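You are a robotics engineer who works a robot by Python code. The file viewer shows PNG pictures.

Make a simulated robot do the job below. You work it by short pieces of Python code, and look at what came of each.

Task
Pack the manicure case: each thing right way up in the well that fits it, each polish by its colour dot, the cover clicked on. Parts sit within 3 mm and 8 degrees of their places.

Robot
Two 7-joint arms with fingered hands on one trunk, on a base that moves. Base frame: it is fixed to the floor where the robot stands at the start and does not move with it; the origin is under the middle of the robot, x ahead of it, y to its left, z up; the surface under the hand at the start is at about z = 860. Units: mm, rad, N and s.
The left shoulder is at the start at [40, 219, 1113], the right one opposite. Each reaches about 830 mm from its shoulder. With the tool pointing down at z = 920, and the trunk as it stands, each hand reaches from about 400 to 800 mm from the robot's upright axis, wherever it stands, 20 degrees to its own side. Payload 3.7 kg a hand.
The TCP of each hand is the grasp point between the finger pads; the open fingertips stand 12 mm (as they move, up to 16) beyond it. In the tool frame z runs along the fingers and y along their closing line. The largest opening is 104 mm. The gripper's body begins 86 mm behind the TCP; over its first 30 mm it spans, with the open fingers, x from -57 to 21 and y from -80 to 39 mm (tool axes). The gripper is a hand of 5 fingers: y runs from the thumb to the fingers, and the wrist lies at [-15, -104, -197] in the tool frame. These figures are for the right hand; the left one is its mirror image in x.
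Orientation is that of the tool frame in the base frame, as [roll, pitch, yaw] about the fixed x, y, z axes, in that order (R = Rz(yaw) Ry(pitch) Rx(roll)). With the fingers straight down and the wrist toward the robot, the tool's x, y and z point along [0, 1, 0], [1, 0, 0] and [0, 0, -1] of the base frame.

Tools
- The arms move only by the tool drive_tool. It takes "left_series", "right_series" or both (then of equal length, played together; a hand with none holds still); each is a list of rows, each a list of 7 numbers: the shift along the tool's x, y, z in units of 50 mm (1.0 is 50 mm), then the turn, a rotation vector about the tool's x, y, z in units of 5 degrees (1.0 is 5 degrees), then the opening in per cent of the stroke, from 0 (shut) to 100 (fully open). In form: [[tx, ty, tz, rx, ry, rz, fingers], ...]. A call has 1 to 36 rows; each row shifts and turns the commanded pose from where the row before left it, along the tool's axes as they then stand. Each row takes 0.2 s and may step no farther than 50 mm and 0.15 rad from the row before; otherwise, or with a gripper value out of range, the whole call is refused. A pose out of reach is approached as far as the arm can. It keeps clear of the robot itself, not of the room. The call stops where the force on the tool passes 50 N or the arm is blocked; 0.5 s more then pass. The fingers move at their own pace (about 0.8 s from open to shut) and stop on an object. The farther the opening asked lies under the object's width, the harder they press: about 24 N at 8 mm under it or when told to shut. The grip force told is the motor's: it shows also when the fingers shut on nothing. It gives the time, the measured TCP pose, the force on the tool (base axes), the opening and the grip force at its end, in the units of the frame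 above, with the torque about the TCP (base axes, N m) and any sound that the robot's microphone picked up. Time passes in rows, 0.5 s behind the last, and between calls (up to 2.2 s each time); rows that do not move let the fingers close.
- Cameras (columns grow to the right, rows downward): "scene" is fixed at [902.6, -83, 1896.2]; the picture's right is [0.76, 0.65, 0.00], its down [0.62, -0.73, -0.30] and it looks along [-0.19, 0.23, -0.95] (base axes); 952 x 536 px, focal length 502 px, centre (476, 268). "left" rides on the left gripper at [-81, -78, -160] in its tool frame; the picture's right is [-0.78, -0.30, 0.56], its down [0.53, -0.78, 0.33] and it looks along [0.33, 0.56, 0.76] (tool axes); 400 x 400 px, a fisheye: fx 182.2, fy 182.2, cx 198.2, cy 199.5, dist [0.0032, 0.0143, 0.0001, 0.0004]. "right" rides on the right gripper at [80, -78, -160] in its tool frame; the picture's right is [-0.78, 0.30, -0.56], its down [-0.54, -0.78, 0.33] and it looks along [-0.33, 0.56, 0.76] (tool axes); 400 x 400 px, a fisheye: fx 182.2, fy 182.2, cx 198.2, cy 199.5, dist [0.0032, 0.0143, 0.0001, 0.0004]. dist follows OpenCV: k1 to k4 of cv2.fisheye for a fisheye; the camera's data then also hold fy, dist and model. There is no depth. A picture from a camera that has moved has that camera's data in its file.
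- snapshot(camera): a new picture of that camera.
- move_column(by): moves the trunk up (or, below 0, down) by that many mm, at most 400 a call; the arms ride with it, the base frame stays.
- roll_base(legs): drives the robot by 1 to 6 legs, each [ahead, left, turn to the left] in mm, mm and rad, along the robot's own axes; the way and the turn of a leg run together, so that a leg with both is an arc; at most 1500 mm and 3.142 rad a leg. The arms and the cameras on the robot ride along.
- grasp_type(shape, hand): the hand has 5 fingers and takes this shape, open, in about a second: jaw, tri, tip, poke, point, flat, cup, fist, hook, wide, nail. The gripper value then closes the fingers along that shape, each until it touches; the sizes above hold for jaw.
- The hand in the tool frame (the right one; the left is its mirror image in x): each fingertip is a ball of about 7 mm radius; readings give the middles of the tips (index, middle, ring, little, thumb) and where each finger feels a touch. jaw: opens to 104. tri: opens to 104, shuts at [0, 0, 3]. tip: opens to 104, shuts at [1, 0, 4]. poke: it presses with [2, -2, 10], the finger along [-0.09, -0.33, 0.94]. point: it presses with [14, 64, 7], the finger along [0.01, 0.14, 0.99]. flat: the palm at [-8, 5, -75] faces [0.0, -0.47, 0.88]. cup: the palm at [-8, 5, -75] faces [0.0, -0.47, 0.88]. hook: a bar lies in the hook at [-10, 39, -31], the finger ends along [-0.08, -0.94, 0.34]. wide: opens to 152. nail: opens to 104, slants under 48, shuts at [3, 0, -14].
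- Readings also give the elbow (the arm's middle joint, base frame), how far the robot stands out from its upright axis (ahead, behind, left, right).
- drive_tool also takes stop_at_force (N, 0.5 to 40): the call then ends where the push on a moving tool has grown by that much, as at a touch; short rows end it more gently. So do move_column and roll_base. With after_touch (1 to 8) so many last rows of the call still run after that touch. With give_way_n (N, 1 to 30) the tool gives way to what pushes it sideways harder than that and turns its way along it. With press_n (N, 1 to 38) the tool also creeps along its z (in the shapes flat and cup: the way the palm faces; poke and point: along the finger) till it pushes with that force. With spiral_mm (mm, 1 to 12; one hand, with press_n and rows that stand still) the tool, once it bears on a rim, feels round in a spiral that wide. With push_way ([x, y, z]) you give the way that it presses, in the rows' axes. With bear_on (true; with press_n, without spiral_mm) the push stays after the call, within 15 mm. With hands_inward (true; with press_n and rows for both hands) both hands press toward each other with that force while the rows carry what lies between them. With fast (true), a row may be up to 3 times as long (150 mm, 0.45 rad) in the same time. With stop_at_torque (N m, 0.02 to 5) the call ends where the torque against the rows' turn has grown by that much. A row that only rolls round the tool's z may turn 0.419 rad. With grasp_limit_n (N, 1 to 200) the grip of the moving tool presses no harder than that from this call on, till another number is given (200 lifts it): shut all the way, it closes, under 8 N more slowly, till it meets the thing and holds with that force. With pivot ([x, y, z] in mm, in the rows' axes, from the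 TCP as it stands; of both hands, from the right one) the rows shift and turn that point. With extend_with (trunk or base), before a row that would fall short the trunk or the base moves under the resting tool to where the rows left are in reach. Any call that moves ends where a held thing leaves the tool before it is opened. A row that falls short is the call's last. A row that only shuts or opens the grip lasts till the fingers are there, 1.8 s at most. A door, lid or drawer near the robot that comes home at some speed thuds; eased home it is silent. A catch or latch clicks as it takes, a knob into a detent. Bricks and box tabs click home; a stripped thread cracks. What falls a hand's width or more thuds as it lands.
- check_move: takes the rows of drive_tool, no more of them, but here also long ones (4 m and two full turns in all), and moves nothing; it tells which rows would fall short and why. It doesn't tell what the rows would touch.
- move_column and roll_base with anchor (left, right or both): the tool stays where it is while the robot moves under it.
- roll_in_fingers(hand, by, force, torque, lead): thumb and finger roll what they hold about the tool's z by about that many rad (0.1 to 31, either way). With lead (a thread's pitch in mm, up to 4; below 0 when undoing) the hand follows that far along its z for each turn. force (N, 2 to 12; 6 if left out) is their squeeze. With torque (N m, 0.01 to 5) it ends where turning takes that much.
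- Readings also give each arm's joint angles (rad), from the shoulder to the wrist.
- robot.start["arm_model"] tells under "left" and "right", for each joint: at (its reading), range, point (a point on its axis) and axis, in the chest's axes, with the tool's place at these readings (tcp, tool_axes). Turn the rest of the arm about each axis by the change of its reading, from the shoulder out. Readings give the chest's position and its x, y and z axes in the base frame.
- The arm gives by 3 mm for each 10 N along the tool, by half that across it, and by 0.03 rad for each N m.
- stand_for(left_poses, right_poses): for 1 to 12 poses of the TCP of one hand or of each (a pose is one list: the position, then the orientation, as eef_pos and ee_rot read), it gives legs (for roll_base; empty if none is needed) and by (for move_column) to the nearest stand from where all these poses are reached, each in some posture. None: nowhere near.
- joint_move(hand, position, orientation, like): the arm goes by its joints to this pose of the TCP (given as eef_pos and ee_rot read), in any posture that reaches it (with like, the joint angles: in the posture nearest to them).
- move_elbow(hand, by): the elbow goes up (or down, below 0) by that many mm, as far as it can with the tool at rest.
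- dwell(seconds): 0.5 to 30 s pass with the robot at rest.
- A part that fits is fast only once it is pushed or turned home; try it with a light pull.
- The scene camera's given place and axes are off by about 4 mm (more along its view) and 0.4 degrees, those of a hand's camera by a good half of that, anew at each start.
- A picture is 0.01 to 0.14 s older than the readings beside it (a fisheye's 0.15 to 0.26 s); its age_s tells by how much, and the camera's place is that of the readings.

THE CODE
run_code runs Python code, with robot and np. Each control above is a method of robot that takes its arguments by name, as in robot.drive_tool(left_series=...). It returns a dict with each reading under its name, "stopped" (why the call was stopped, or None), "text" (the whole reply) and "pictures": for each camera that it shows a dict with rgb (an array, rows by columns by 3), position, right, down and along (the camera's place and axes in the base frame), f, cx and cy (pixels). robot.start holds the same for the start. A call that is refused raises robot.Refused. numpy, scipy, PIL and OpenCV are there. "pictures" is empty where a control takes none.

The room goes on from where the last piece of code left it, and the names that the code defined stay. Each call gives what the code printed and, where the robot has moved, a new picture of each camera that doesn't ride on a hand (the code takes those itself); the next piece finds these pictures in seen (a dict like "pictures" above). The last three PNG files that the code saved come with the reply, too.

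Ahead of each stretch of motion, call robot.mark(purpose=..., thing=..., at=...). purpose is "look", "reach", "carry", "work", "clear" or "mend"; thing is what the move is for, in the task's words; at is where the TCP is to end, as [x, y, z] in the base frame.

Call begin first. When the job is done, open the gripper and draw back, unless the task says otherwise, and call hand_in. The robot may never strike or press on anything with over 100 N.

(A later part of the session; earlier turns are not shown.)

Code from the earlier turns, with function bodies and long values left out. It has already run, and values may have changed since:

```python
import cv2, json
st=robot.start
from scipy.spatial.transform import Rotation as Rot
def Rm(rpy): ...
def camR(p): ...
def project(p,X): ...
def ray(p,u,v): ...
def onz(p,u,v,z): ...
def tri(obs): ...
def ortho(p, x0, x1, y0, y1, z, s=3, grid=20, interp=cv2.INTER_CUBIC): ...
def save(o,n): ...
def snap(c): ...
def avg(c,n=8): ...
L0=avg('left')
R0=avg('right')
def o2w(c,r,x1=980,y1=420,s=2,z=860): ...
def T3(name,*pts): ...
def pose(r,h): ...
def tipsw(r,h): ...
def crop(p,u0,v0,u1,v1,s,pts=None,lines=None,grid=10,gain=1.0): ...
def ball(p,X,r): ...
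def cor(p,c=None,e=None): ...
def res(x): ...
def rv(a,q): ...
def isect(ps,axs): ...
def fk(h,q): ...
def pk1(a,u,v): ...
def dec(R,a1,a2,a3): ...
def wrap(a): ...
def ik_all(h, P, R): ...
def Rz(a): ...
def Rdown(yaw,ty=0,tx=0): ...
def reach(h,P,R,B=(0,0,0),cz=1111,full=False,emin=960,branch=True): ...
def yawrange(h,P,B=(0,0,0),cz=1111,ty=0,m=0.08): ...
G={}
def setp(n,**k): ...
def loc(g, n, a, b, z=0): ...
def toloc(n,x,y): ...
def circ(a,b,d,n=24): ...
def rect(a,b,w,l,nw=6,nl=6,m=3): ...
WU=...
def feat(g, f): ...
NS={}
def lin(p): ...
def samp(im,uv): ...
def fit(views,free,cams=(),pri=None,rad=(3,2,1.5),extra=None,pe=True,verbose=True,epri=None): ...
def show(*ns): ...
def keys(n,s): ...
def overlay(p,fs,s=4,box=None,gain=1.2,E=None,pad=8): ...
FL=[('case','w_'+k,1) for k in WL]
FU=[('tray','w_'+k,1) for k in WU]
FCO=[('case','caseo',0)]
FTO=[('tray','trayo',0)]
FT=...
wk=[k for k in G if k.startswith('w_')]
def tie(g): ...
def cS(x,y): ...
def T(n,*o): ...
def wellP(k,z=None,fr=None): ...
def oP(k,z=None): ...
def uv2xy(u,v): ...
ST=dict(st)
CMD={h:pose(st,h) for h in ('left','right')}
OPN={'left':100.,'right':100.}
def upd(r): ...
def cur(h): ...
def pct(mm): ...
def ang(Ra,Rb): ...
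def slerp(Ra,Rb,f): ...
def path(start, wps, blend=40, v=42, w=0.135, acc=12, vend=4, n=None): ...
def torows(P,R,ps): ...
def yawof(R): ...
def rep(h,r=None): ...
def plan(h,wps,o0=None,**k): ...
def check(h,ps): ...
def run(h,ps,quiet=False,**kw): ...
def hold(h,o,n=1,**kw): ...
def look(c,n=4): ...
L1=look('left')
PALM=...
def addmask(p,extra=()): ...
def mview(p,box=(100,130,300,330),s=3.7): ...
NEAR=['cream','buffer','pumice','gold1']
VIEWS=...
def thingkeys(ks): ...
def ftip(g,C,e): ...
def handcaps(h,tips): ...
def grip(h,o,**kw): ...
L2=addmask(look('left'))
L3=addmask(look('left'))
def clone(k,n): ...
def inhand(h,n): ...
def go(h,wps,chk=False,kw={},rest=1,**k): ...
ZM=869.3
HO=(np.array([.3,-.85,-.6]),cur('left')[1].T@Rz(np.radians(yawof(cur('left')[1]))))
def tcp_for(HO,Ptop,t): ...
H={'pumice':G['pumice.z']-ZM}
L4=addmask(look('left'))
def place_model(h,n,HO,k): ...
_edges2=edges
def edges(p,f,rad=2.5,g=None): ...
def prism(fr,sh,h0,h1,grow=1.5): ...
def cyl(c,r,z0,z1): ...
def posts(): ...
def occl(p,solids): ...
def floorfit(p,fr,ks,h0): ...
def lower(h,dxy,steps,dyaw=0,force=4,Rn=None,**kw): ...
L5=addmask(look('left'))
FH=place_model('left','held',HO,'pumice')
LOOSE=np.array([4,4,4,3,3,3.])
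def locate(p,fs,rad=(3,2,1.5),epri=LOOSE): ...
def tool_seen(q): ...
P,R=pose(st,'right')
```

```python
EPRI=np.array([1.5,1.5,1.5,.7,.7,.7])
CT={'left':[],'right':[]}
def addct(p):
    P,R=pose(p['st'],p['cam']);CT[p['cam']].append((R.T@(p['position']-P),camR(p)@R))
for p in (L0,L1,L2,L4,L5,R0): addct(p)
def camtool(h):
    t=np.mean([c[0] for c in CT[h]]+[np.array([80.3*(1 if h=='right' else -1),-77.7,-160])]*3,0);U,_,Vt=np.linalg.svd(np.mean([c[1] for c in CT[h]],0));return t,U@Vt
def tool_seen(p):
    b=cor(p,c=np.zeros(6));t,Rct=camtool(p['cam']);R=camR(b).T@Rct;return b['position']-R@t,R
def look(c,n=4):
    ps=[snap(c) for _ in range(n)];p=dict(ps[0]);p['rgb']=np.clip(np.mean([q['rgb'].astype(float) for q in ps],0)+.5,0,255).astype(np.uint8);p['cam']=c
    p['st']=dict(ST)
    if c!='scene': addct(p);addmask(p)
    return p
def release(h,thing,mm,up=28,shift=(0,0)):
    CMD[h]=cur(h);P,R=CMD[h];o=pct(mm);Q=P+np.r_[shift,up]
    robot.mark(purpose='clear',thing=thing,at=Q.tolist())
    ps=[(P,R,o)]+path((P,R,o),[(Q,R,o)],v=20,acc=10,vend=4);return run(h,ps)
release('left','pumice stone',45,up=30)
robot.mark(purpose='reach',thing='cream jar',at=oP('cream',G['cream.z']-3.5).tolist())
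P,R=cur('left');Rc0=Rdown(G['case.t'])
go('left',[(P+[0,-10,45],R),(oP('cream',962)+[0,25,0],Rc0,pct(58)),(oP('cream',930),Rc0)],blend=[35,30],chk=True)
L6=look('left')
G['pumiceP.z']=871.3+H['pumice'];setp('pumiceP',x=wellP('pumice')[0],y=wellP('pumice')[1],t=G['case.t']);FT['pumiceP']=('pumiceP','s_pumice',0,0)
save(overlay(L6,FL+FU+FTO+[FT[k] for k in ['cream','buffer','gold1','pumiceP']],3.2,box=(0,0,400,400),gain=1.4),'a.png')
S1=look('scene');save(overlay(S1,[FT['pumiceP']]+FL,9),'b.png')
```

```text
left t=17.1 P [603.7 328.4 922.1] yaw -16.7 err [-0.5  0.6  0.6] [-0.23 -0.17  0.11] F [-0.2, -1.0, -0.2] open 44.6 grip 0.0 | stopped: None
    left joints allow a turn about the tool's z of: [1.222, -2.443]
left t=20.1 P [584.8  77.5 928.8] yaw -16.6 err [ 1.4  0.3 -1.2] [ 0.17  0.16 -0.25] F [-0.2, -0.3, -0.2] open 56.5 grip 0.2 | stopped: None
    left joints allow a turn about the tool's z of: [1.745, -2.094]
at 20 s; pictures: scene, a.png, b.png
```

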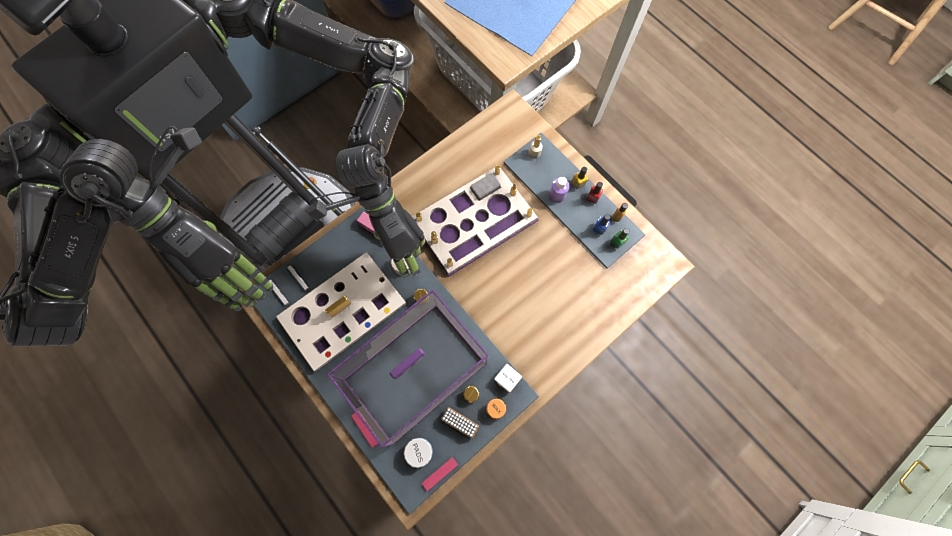

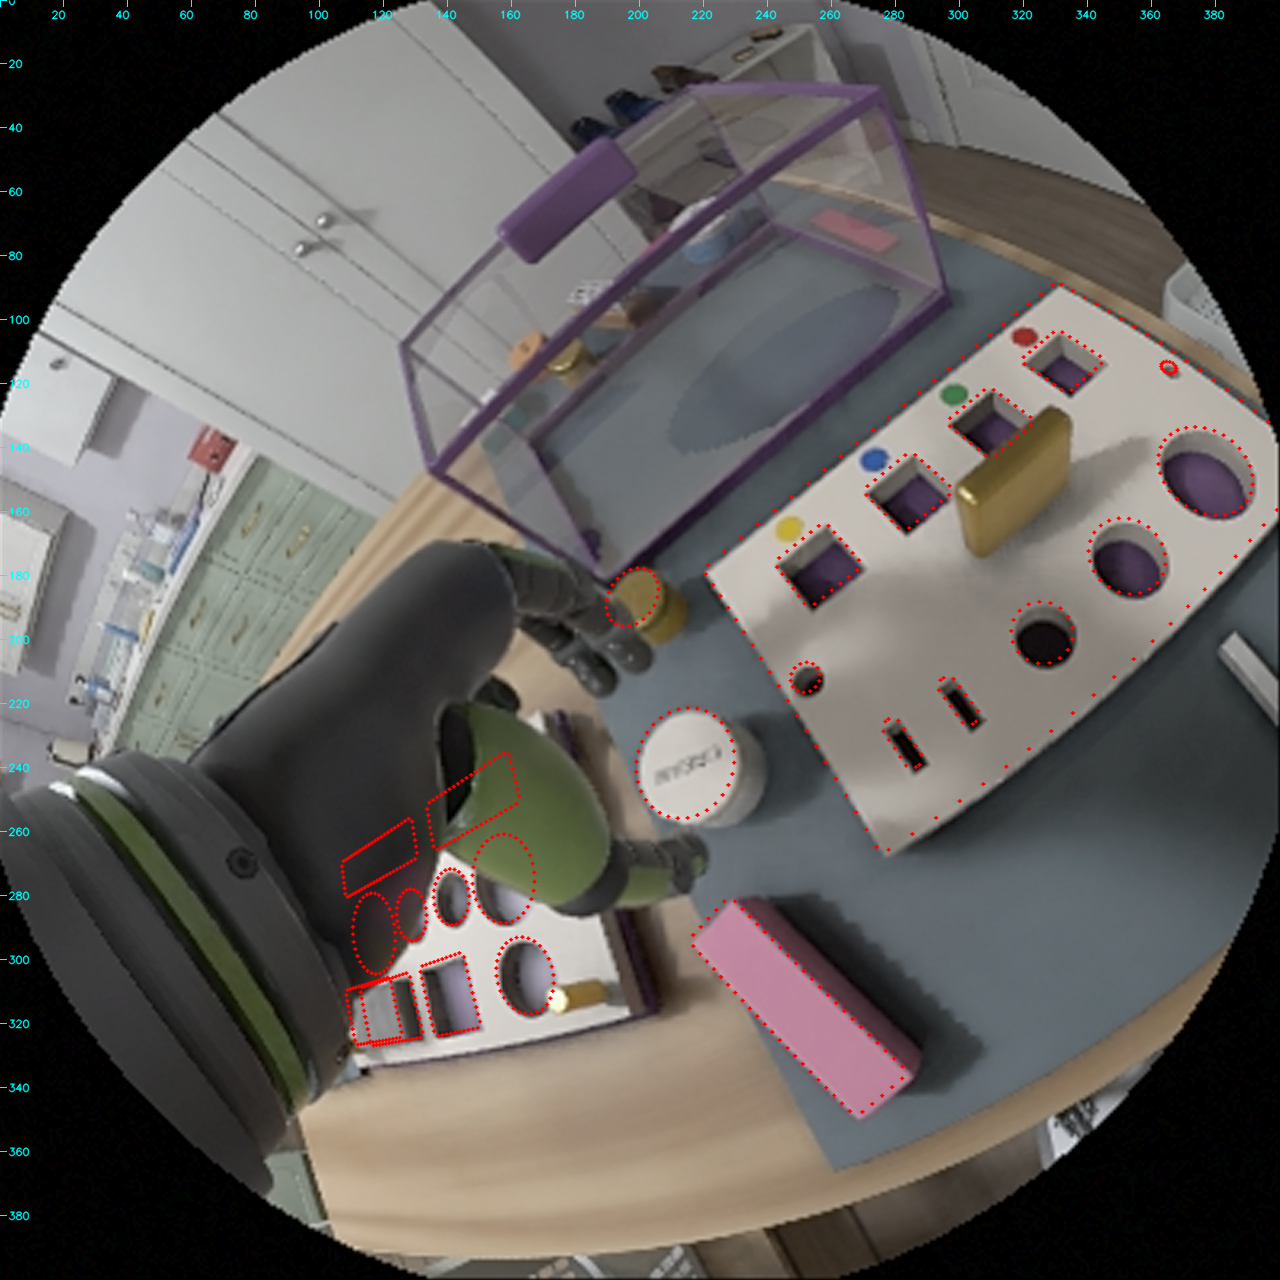

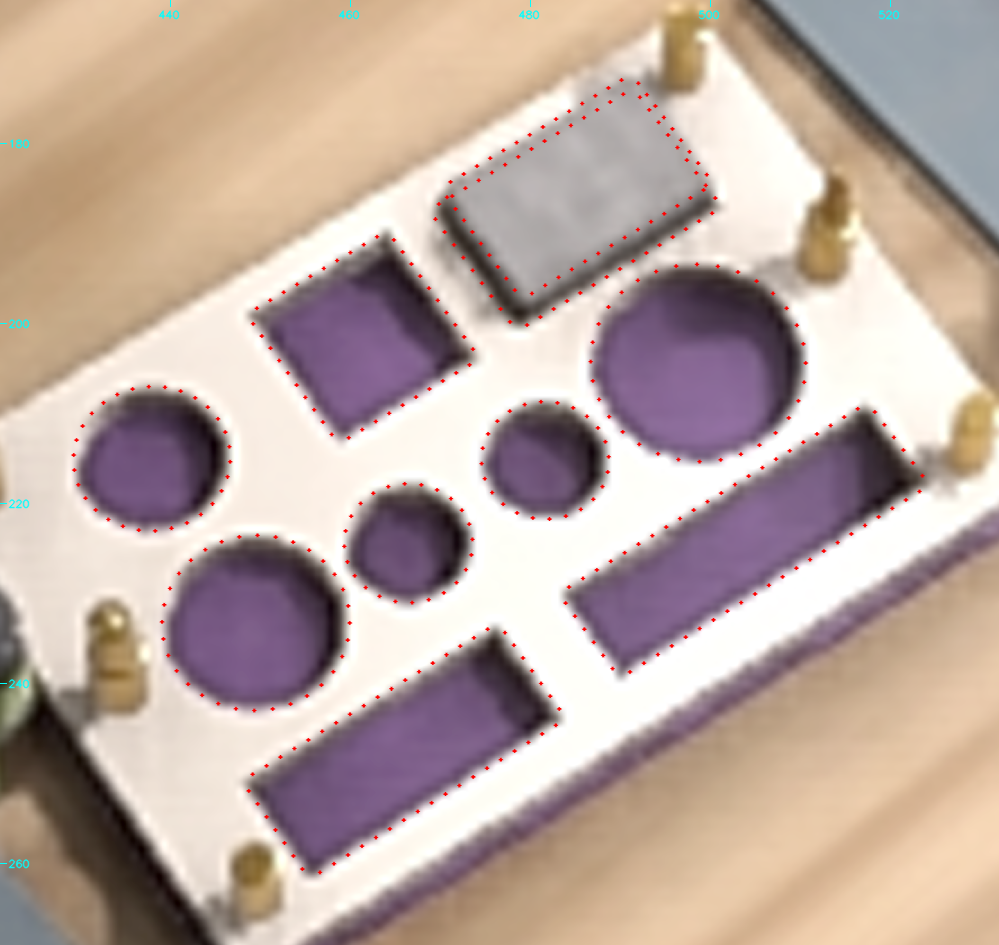

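```python
def box(c,t,w,l,z0,z1):
    g={'q.x':c[0],'q.y':c[1],'q.z':0,'q.t':t};a=np.array([1,1,-1,-1])*w/2;b=np.array([1,-1,-1,1])*l/2
    return np.vstack([loc(g,'q',a,b,z0),loc(g,'q',a,b,z1)])
def thandle(fr='tray'): return box(oP(fr),G[fr+'.t'],50,13,G[fr+'.z'],G[fr+'.z']+42)
occl(L6,posts()+[thandle(),prism('pumiceP','s_pumice',0,-13)])
VIEWS.append((L6,FU+FTO+[FL[i] for i in (4,5,7,8)]+[FT[k] for k in ['cream','buffer','gold1']]))
ALLK=keys('case','xyzt')+keys('tray','xyzt')+thingkeys(NEAR)+wk+keys('caseo','wl')+keys('trayo','abwl')
E=fit(VIEWS,ALLK,cams=('scene','right','left'),extra=lambda g,C,e:np.r_[ftip(g,C,e),tie(g)],rad=(2.5,1.5))
show('case','tray','trayo',*NEAR,*['s_'+k for k in NEAR],*['w_'+k for k in WU]);print([p['e'].round(2) for p,_ in VIEWS[1:]])
print(tool_seen(L6)[0],cur('left')[0])
def descend_grip(h,p,Pg,Rg,mm,limit=14,n_close=2):
    # relative move from the pose that the picture implies
    Ps,Rs=tool_seen(p);CMD[h]=cur(h);P,R=CMD[h];Q=P+(Pg-Ps);Rq=Rg@Rs.T@R
    ps=plan(h,[(np.r_[Q[:2],Q[2]+.55*(P[2]-Q[2])],Rq),(Q,Rq)],blend=10,v=20,acc=7,vend=2);ps+=[ps[-1]]+[(Q,Rq,pct(mm))]*n_close
    r=run(h,ps,grasp_limit_n=limit);print('   tips',ST[h+'_fingertips']);return r
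Pg=oP('cream',G['cream.z']-3.5)-Rc0@[0,.8,0]
descend_grip('left',L6,Pg,Rc0,42.5-11)
L7=look('left');clone('cream','held')
q=locate(L7,FU+FTO+[FT['buffer']]);L7['e']=q['e'];print(q['e'].round(1),tool_seen(L7)[0],Pg)
H['cream']=G['cream.z']-ZM
fit([(L7,[FT['held']])],keys('held','xy'),pe=False,rad=(2,1.5));show('held','cream')
save(overlay(L7,FU+FTO+[FT['buffer'],FT['held']],7,box=(160,150,330,320),gain=1.4),'a.png')
```

```text
fit [('scene', 861, 0.27), ('right', 791, 0.21), ('left', 783, 0.23), ('left', 267, 0.25), ('left', 180, 0.29), ('left', 280, 0.23), ('left', 474, 0.26)]
scene [ 2.2 12.8  0.5  3.   0.1  0.2] [2.5 2.3 1.8 2.4 2.6 1.6]
right [-7.2  1.2 -3.4  1.8  0.1 -2.6] [2.4 2.3 1.9 0.8 0.8 1.1]
left [-1.2  0.7  0.2  0.9 -1.3  1.6] [1.6 1.4 1.5 0.5 0.5 0.8]
case x=630.9(0.7) y=257.8(0.6) z=880.8(1.0) t=-16.4(0.1)
tray x=555.8(0.6) y=-77.5(0.6) z=886.1(1.0) t=-11.3(0.1)
trayo a=0.4(0.2) b=0.0(0.2) w=223.6(0.5) l=140.0(0.4)
cream x=583.5(0.6) y=77.2(0.4) z=896.0(1.0) t=0.0(0.0)
buffer x=488.3(0.5) y=101.7(0.4) z=892.9(1.0) t=97.0(0.1)
pumice x=441.5(0.5) y=-6.9(0.5) z=890.5(1.1) t=70.2(0.4)
gold1 x=661.3(1.0) y=49.1(0.6) z=893.0(1.3) t=0.0(0.0)
s_cream w=42.5(0.2)
s_buffer w=88.6(0.3) l=23.9(0.1)
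s_pumice w=57.0(0.4) l=36.0(0.3)
s_gold1 w=28.5(0.4)
w_yellow a=72.3(0.3) b=35.9(0.2) w=27.5(0.2) l=27.5(0.2)
w_blue a=24.5(0.2) b=36.0(0.2) w=27.5(0.2) l=27.5(0.2)
w_green a=-23.4(0.3) b=35.9(0.2) w=27.5(0.2) l=27.5(0.2)
w_red a=-71.3(0.3) b=35.9(0.2) w=27.5(0.2) l=27.5(0.2)
w_oil a=24.4(0.3) b=-42.0(0.3) w=22.5(0.3)
w_base a=-19.6(0.2) b=-42.0(0.2) w=29.5(0.3)
w_remover a=-71.4(0.3) b=-40.0(0.2) w=39.2(0.3)
w_slot1 a=86.2(0.3) b=-41.9(0.3) w=6.5(0.2) l=19.7(0.5)
w_slot2 a=62.3(0.3) b=-41.9(0.3) w=6.6(0.3) l=19.6(0.5)
w_big a=102.2(0.3) b=0.0(0.0) w=12.1(0.3)
w_small a=-102.2(0.3) b=-0.0(0.0) w=7.0(0.4)
[array([-1.56,  0.66, -0.44,  0.67,  0.77, -0.37]), array([-0.08, -0.26, -0.11,  0.63, -0.01,  1.19]), array([-3.82,  0.23,  0.81,  1.41,  0.29,  1.68]), array([-0.1 ,  0.49,  0.56,  0.71, -0.29, -0.79]), array([-1.01,  0.18,  0.28, -0.23,  1.09, -0.55]), array([ 1.26, -0.08, -0.77, -0.8 , -1.06,  0.14])]
[583.08874292  75.99160854 929.22582952] [584.8  77.5 928.8]
left t=22.7 P [583.1  77.8 892.8] yaw -16.1 err [-1.4 -1.1  0.7] [0.24 0.4  0.19] F [0.3, 0.5, -0.3] open 37.7 grip 14.3 | stopped: None
    left_mean force: [0.05, -0.01, -0.07]
    left_touch: [[-6.7, 21.9, 3.7], [7.0, 21.7, 2.7], -, -, [0.9, -20.9, 3.3]]
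    right_mean force: [-0.17, 0.04, -0.03]
    left joints allow a turn about the tool's z of: [1.745, -2.094]
   tips [[-8.9, 25.5, 4.3], [9.3, 25.0, 2.6], [25.6, -7.1, -61.8], [35.8, -8.3, -68.3], [0.5, -25.8, 2.8]]
[ 0.7 -0.1  0.7 -0.8  1.2 -0.5] [582.49872539  79.31025079 892.24697149] [582.7428634   77.37727786 892.47801891]
fit [('left', 12, 0.95)]
held x=583.7(0.7) y=76.9(0.5) z=896.0(0.0) t=0.0(0.6)
cream x=583.5(0.6) y=77.2(0.4) z=896.0(1.0) t=0.0(0.0)
at 23 s; pictures: scene, a.png
```

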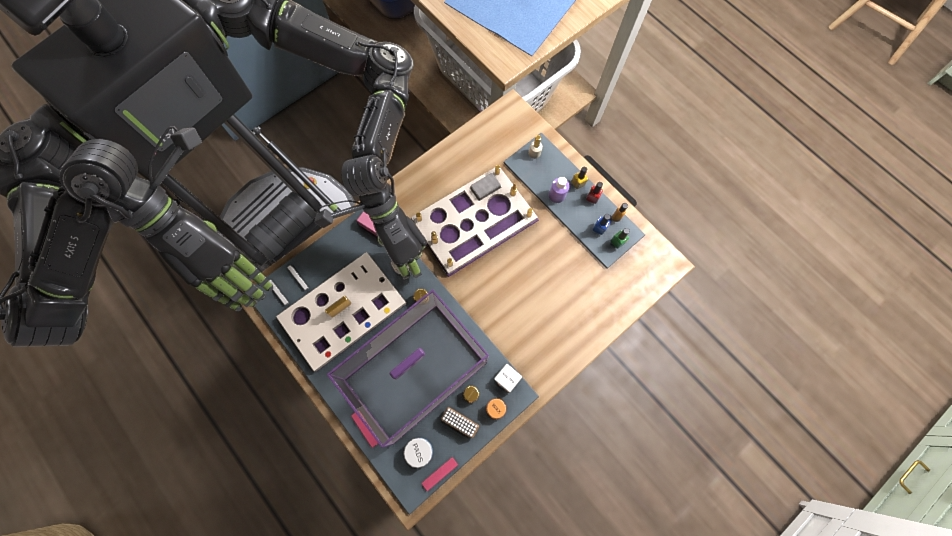

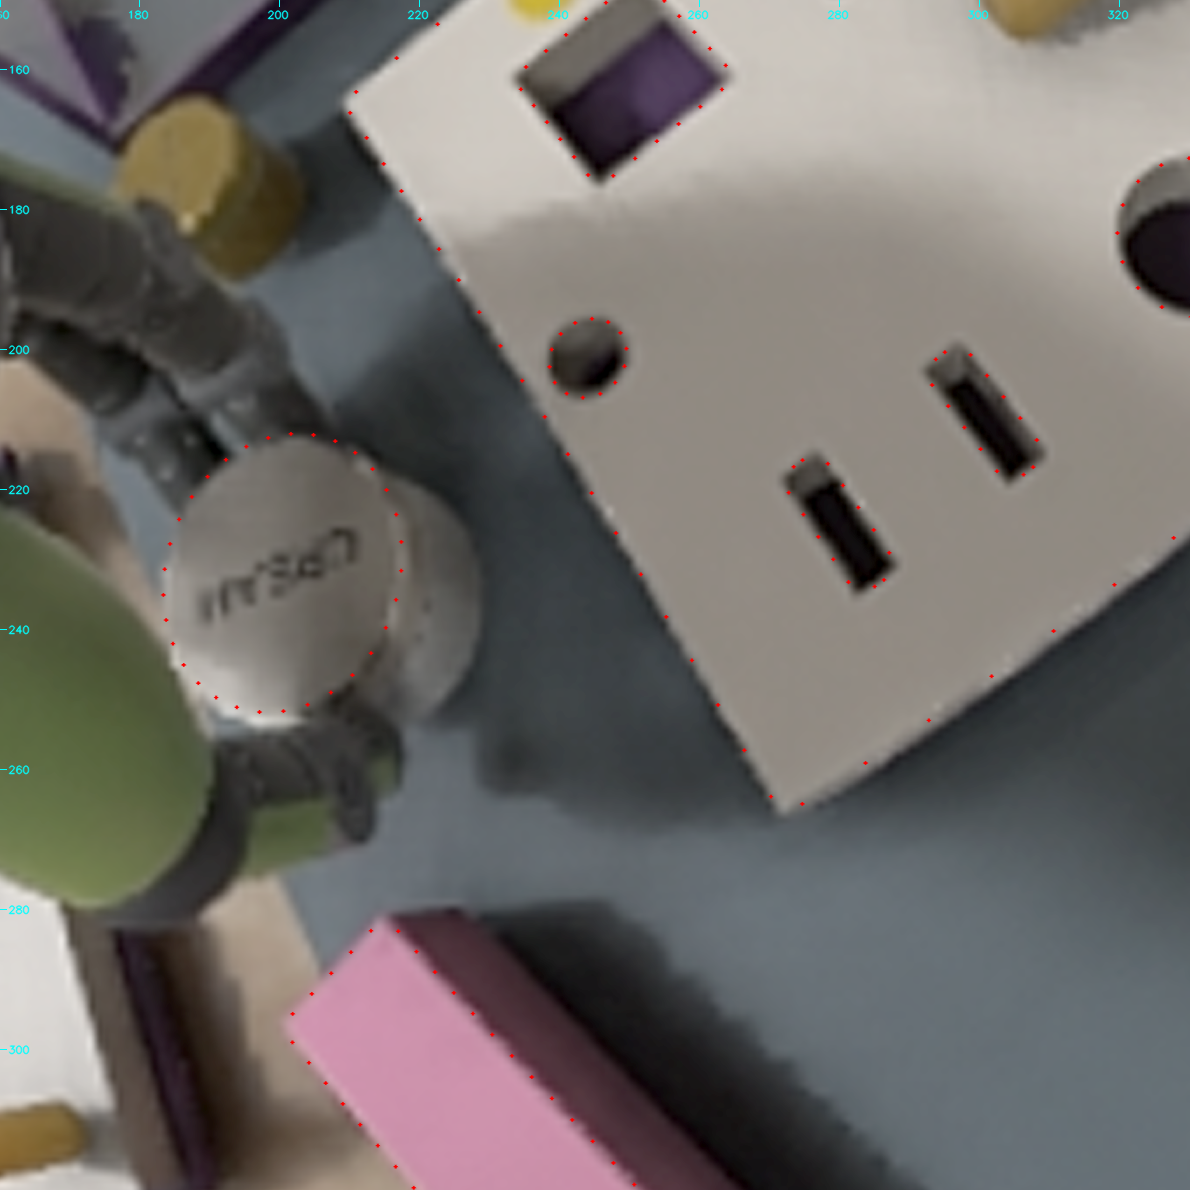

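```python
def thumbmask(p):
    h=p['cam'];q=cor(p,e=np.zeros(6));b=dict(p);b['e']=np.zeros(6);P,R=tool_seen(b);m=np.zeros((400,400),np.uint8);pl=PALM.copy()
    if h=='right': pl[:,0]=395-pl[:,0];pl[:,1]-=3
    cv2.fillPoly(m,[pl.astype(np.int32)],1)
    for a,b,r in handcaps(h,p['st'][h+'_fingertips'])[:4]:
        uv=np.vstack([project(q,ball(q,P+R@x,r+1.2)) for x in (a,b)]);cv2.fillConvexPoly(m,cv2.convexHull(uv.round().astype(np.int32)),1)
    return m
def edges(p,f,rad=2.5,g=None):
    lin(p);q=dict(p)
    if f[0].startswith('held'):
        if 'mask3' not in p: p['mask3']=thumbmask(p)
        q['mask']=p['mask3']
    elif 'mask2' in p: q['mask']=p['mask2']
    return _edges2(q,f,rad,g)
def bshape(k,h=None):
    for c in 'wl':
        if 's_'+k+'.'+c in G: G['b_'+k+'.'+c]=G['s_'+k+'.'+c]
    G['b_'+k+'.h']=-(h or H[k])
    if 's_'+k+'.l' not in G: NS['b_'+k]=NS['s_'+k]=48
for k,h0,vs in (('cream',28,[L3,L6,L1]),('buffer',24,[L3,L6,L7]),('gold1',24,[L6,L7,L1])):
    bshape(k,h0);fit([(p,[(k,'b_'+k,0,-1,'wall')]) for p in vs],['b_'+k+'.h'],pe=False,rad=(2,1.5),verbose=False);H[k]=-G['b_'+k+'.h'];print(k,H[k],G[k+'.z']-H[k])
def heldfit(p,k,free='xy',pol=0,tprior=1.,zfree=False,rad=(2,1.5,1.2)):
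    bshape(k);clone('held','heldB')
    fs=[('held','s_'+k,0,pol),('heldB','b_'+k,0,pol,'wall')]
    ex=lambda g,C,e:np.array([(g['held.x']-g['heldB.x'])/1.,(g['held.y']-g['heldB.y'])/1.,(g['held.t']-g['heldB.t'])/.05,(g['held.z']-g['heldB.z'])/.05])
    E=fit([(p,fs)],keys('held',free)+keys('heldB',free),pe=False,rad=rad,extra=ex,pri={'held.t':(G['held.t'],tprior)},verbose=False)
    print('  edge points',[len(d['idx']) for d in E[0]]);show('held','heldB');return fs
clone('cream','held');fs=heldfit(L7,'cream')
def inhand(p,n='held'):
    P,R=tool_seen(p);return R.T@(oP(n)-P),R.T@Rz(np.radians(G[n+'.t']))
print(inhand(L7)[0],inhand(L7,'heldB')[0])
save(overlay(L7,fs,10,gain=1.4),'a.png')
```

```text
cream 26.487099035622613 869.4909198721334
buffer 24.080211245618433 868.8158156458059
gold1 24.0 869.0245421167485
  edge points [34, 16]
held x=582.9(0.2) y=78.0(0.2) z=896.0(0.0) t=0.0(0.6)
heldB x=582.4(0.2) y=77.7(0.2) z=896.0(0.0) t=0.0(0.0)
[-1.09699937  0.75054845 -3.73736567] [-1.54469722  0.30109306 -3.73604313]
at 23 s; pictures: a.png
```

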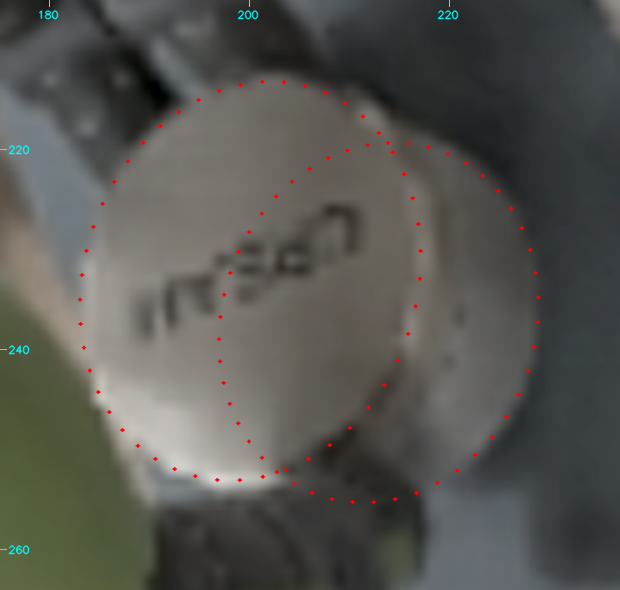

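```python
ZM=868.8;H['cream']=27.;H['pumice']=22.
HO=inhand(L7);HO=(np.array([-1.3,.5,-3.7]),cur('left')[1].T@Rz(np.radians(G['case.t'])))
Pt,Rt=tcp_for(HO,wellP('cream',G['case.z']+7+H['cream']),G['case.t'])
robot.mark(purpose='carry',thing='cream jar',at=(Pt-[0,0,17]).tolist())
P,R=cur('left')
go('left',[(np.r_[P[:2],975],R),(np.r_[Pt[:2],975],Rt),(Pt,Rt)],blend=[40,25],chk=True,vend=3)
PLACED={}
def placed(k,wk_=None,fr='case',depth=10.):
    n=k+'P';X=wellP(wk_ or k);setp(n,x=X[0],y=X[1],z=X[2]-depth+H[k],t=G[fr+'.t']);FT[n]=(n,)+FT[k][1:];PLACED[k]=(n,wk_ or k)
def solids(): return posts()+[prism(n,'s_'+k,0,-H[k]) for k,(n,_) in PLACED.items()]
placed('pumice')
def hover_measure(h,k,HO,fs_static,wellk=None,free='xy',pol=0,sol=None,tprior=1.,box_=None):
    p=look(h)
    def model():
        P,R=tool_seen(p);X=P+R@HO[0];Ro=R@HO[1];setp('held',x=X[0],y=X[1],z=X[2],t=np.degrees(np.arctan2(Ro[1,0],Ro[0,0])))
    model();occl(p,(sol or solids)()+[prism('held','s_'+k,0,-H[k])])
    p['e']=locate(p,fs_static)['e'];model();m=oP('held');t0=G['held.t']
    fs=heldfit(p,k,free,pol,tprior);W=wellP(wellk or k)
    print('view err',p['e'].round(1),'tool',tool_seen(p)[0].round(1))
    print('well',W.round(1),'| to go: by grip model',(W-m)[:2].round(2),'by top',(W-oP('held'))[:2].round(2),'by bottom',(W-oP('heldB'))[:2].round(2),'| bottom above rim %.1f'%(m[2]-H[k]-W[2]),'yaw model %.1f seen %.1f'%(t0,G['held.t']))
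    c=project(cor(p),m-[0,0,H[k]/2])
    save(overlay(p,fs_static+fs,9,box=box_ or (int(c[0])-60,int(c[1])-60,int(c[0])+70,int(c[1])+55),gain=1.4),'a.png')
    return p
def freeL(): return [f for f in FL if f[1][2:] not in [w for _,w in PLACED.values()]]+FCO
L8=hover_measure('left','cream',HO,freeL())
```

```text
left t=25.3 P [614.1 196.1 910.3] yaw -16.1 err [-0.9  1.  -0.8] [-0.21 -0.73 -0.  ] F [1.0, -0.5, 0.2] open 36.9 grip 13.6 | stopped: None
    left_touch: [[-7.3, 21.6, 3.6], [7.2, 21.3, 4.4], -, -, [0.3, -21.3, 2.9]]
    left joints allow a turn about the tool's z of: [1.396, -2.094]
  edge points [34, 16]
held x=614.2(0.2) y=194.9(0.2) z=914.2(0.0) t=-16.4(0.6)
heldB x=614.4(0.3) y=194.3(0.2) z=914.2(0.0) t=-16.4(0.0)
view err [-0.8 -0.9  1.3 -1.2 -0.1 -0.1] tool [614.4 196.6 910.5]
well [615.1 193.7 880.8] | to go: by grip model [ 0.62 -1.51] by top [ 0.98 -1.25] by bottom [ 0.79 -0.64] | bottom above rim 6.4 yaw model -16.4 seen -16.4
at 25 s; pictures: scene, a.png
```

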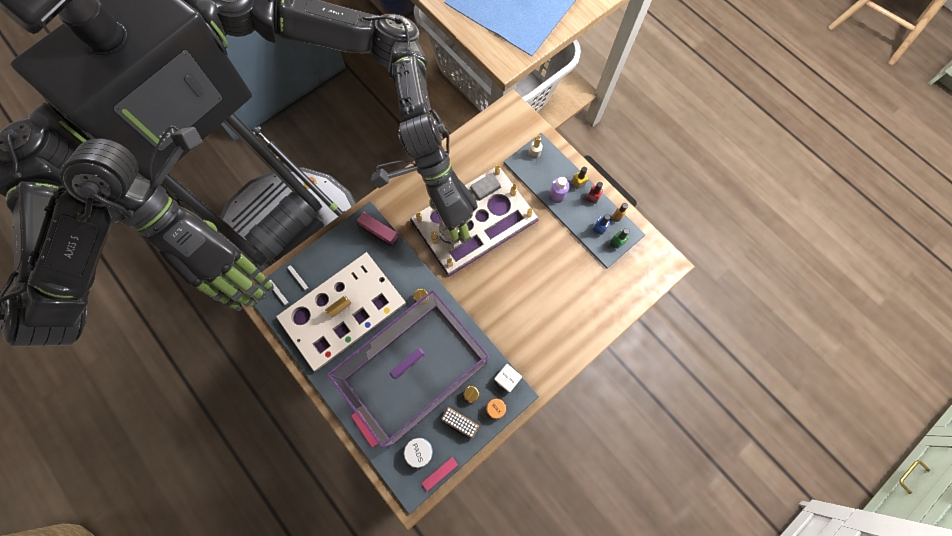

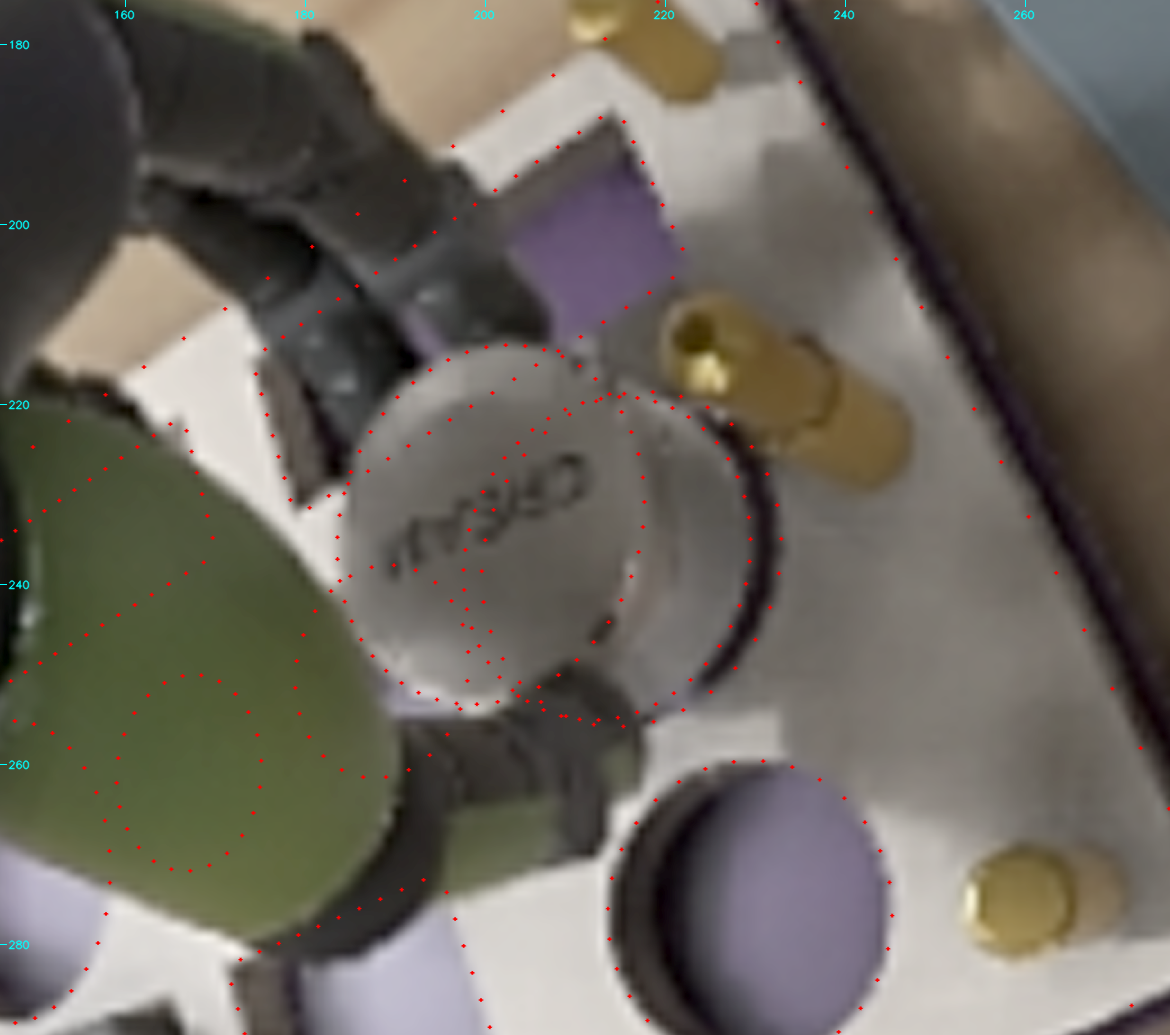

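```python
def seated(h,k,HO,fs_static,sol=None,wellk=None):
    p=look(h);occl(p,(sol or solids)());p['e']=locate(p,fs_static)['e'];P,R=tool_seen(p);X=P+R@HO[0];W=wellP(wellk or k)
    print('bottom below rim %.1f'%(W[2]-X[2]+H[k]),'off',(X-W)[:2].round(1));Ro=R@HO[1]
    setp('held',x=X[0],y=X[1],z=X[2],t=np.degrees(np.arctan2(Ro[1,0],Ro[0,0])));c=project(cor(p),X-[0,0,H[k]/2])
    save(overlay(p,fs_static+[('held','s_'+k,0)],8,box=(int(c[0])-55,int(c[1])-55,int(c[0])+60,int(c[1])+50),gain=1.4),'a.png');return p
r=lower('left',(.8,-.9),[1.5,2,3,3,3,2.5,1.5])
L9=seated('left','cream',HO,[f for f in freeL() if f[1]!='w_cream'])
```

```text
left t=27.1 P [615.  195.2 894.3] yaw -16.1 err [0.1 0.  0.5] [0. 0. 0.] F [-0.5, -0.1, 0.3] open 36.9 grip 13.9 | stopped: None
    left_touch: [[-7.3, 22.1, 3.6], [7.1, 20.9, 3.2], -, -, [-0.3, -20.3, 2.9]]
    left joints allow a turn about the tool's z of: [1.396, -2.094]
bottom below rim 8.3 off [0.1 0.2]
at 27 s; pictures: scene, a.png
```

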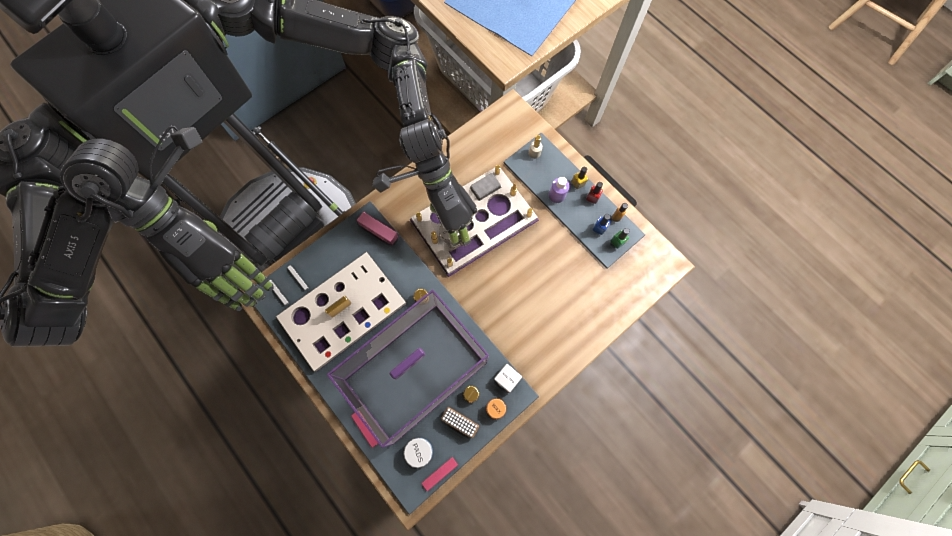

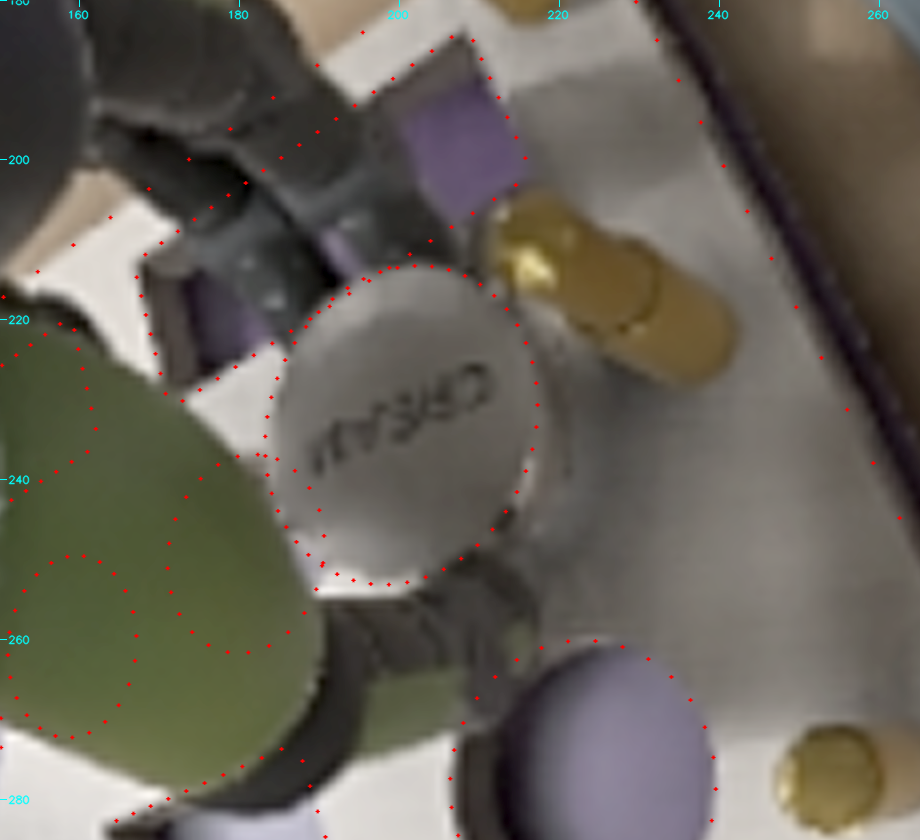

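```python
def onx(p,u,v,x):
    b=dict(p);b['e']=np.zeros(6);P,R=tool_seen(b);q=cor(b);o=R.T@(q['position']-P);d=R.T@ray(q,u,v);return (o+d*(x-o[0])/d[0]).round(1)
def tipov(p,s=9,box=(150,165,240,295)):
    b=dict(p);b['e']=np.zeros(6);P,R=tool_seen(b);q=cor(b);T_=P+np.array(p['st'][p['cam']+'_fingertips'])@R.T
    return crop(q,*box,s,T_[[0,1,4]],[ball(q,X,7) for X in T_[[0,1,4]]],gain=2.0)
save(np.hstack([tipov(L6),tipov(L7)]),'a.png')
print(L6['st']['left_fingertips'],L7['st']['left_fingertips'])
save(crop(cor(look('scene')),420,185,500,255,14,gain=1.5),'b.png')
```

```text
[[-8.9, 35.7, 4.4], [8.1, 35.9, 4.3], [25.0, -6.7, -56.3], [37.1, -8.2, -62.3], [0.6, -36.3, 2.8]] [[-8.9, 25.5, 4.3], [9.3, 25.0, 2.6], [25.6, -7.1, -61.8], [35.8, -8.3, -68.3], [0.5, -25.8, 2.8]]
at 27 s; pictures: a.png, b.png
```

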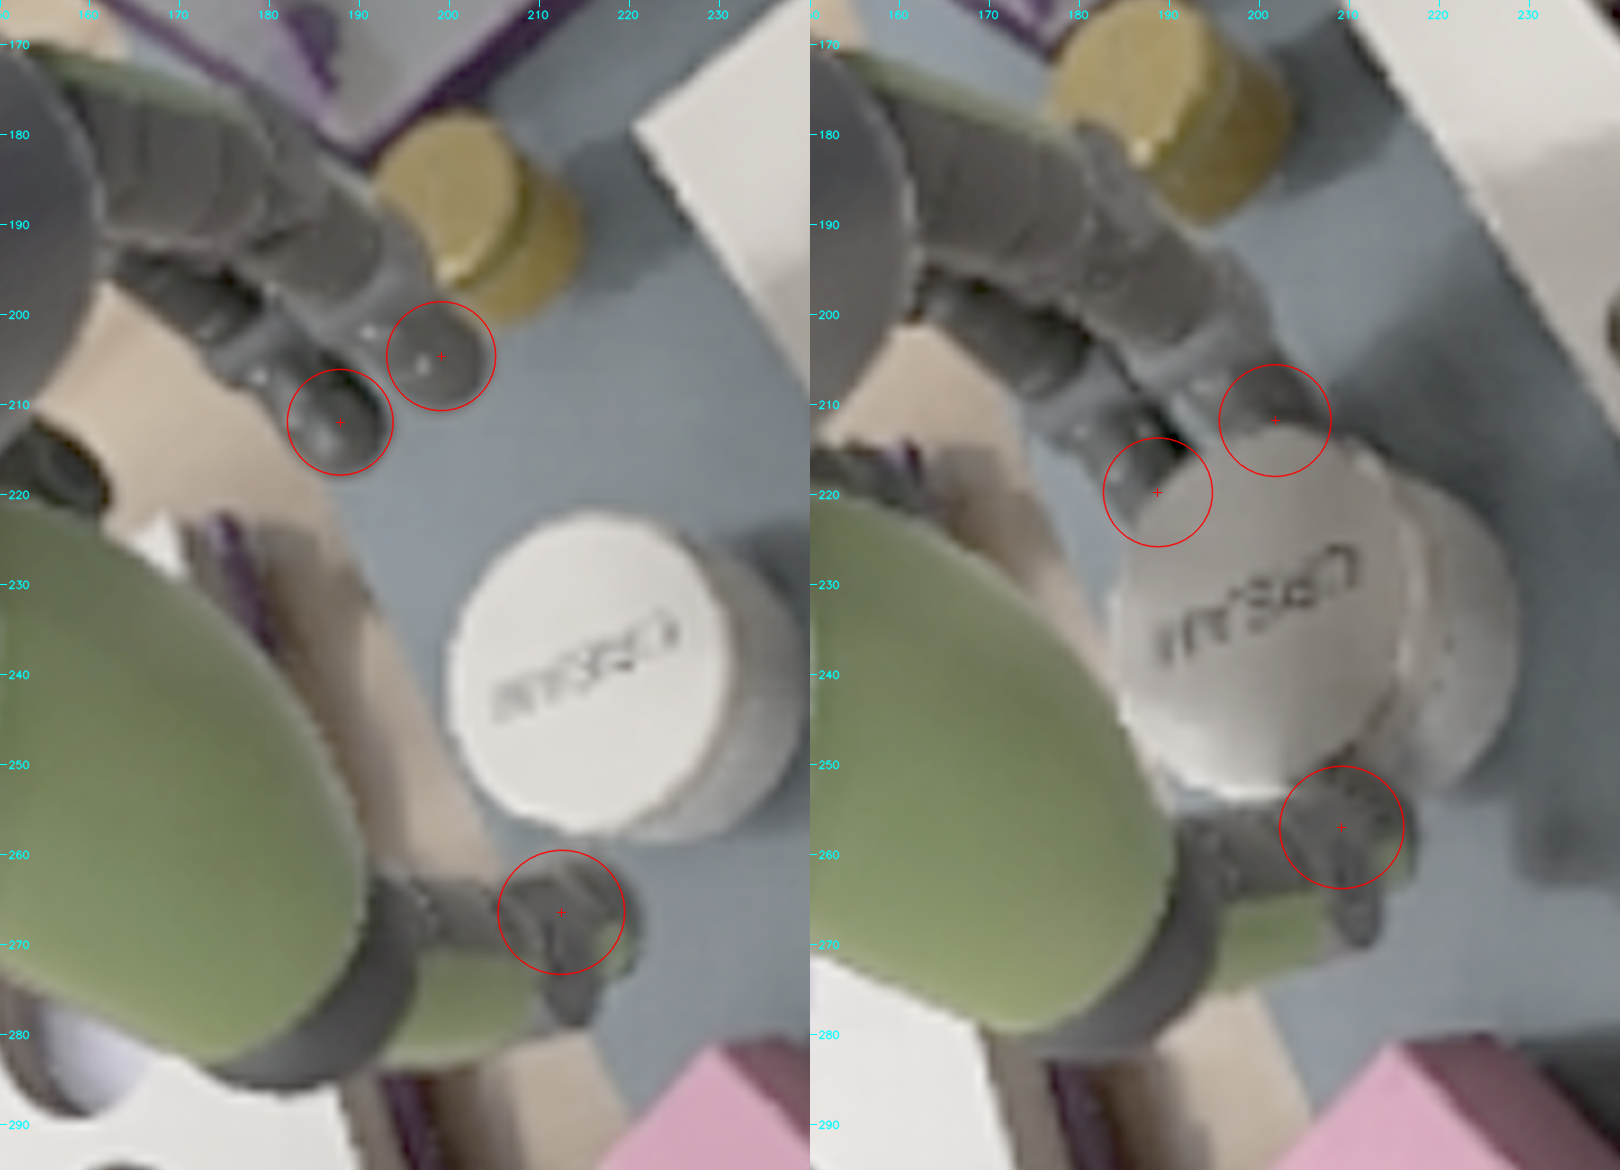

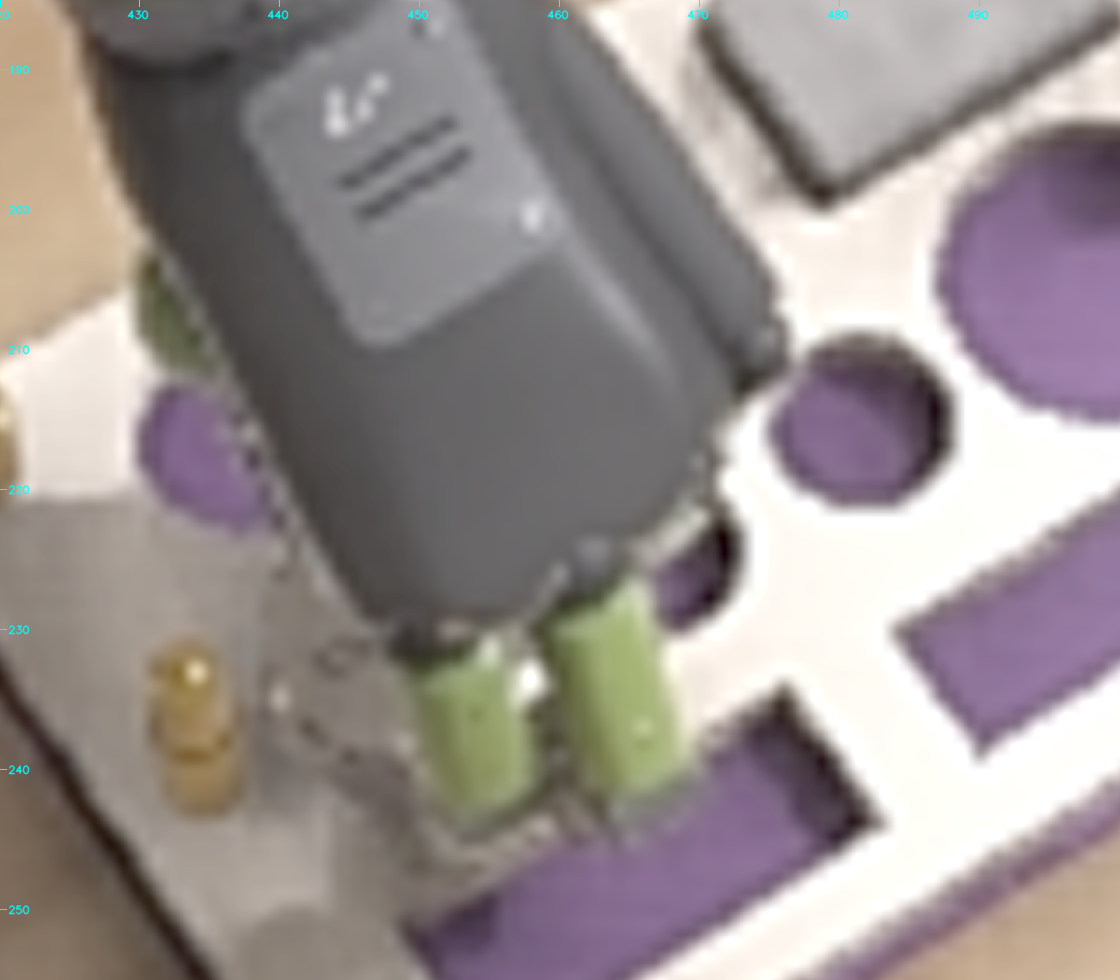

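```python
for nm,p,pts in (('L6',L6,[('thumb IP',213.5,270,-7),('thumb MCP',189,272,-2),('idx DIP',194,195,-10),('idx PIP',181,186,-11)]),('L7',L7,[('thumb IP',210.5,261,-7),('thumb MCP',188,268,-2),('idx DIP',196,201.5,-10),('idx PIP',182.5,189,-11)]),('L0',L0,[('thumb IP',215,279,-7),('thumb MCP',191,273,-2)])):
    print(nm,p['st']['left_fingertips'][4],[(n,onx(p,u,v,x).tolist()) for n,u,v,x in pts])
```

```text
L6 [0.6, -36.3, 2.8] [('thumb IP', [-7.0, -43.6, -12.5]), ('thumb MCP', [-2.0, -43.9, -42.9]), ('idx DIP', [-10.0, 46.6, -1.8]), ('idx PIP', [-11.0, 46.7, -27.1])]
L7 [0.5, -25.8, 2.8] [('thumb IP', [-7.0, -34.6, -12.0]), ('thumb MCP', [-2.0, -40.5, -42.6]), ('idx DIP', [-10.0, 36.5, -2.9]), ('idx PIP', [-11.0, 43.0, -26.0])]
L0 [-0.3, -58.6, 1.5] [('thumb IP', [-7.0, -52.3, -15.6]), ('thumb MCP', [-2.0, -44.7, -40.7])]
at 27 s; pictures: none, as the robot has not moved
```

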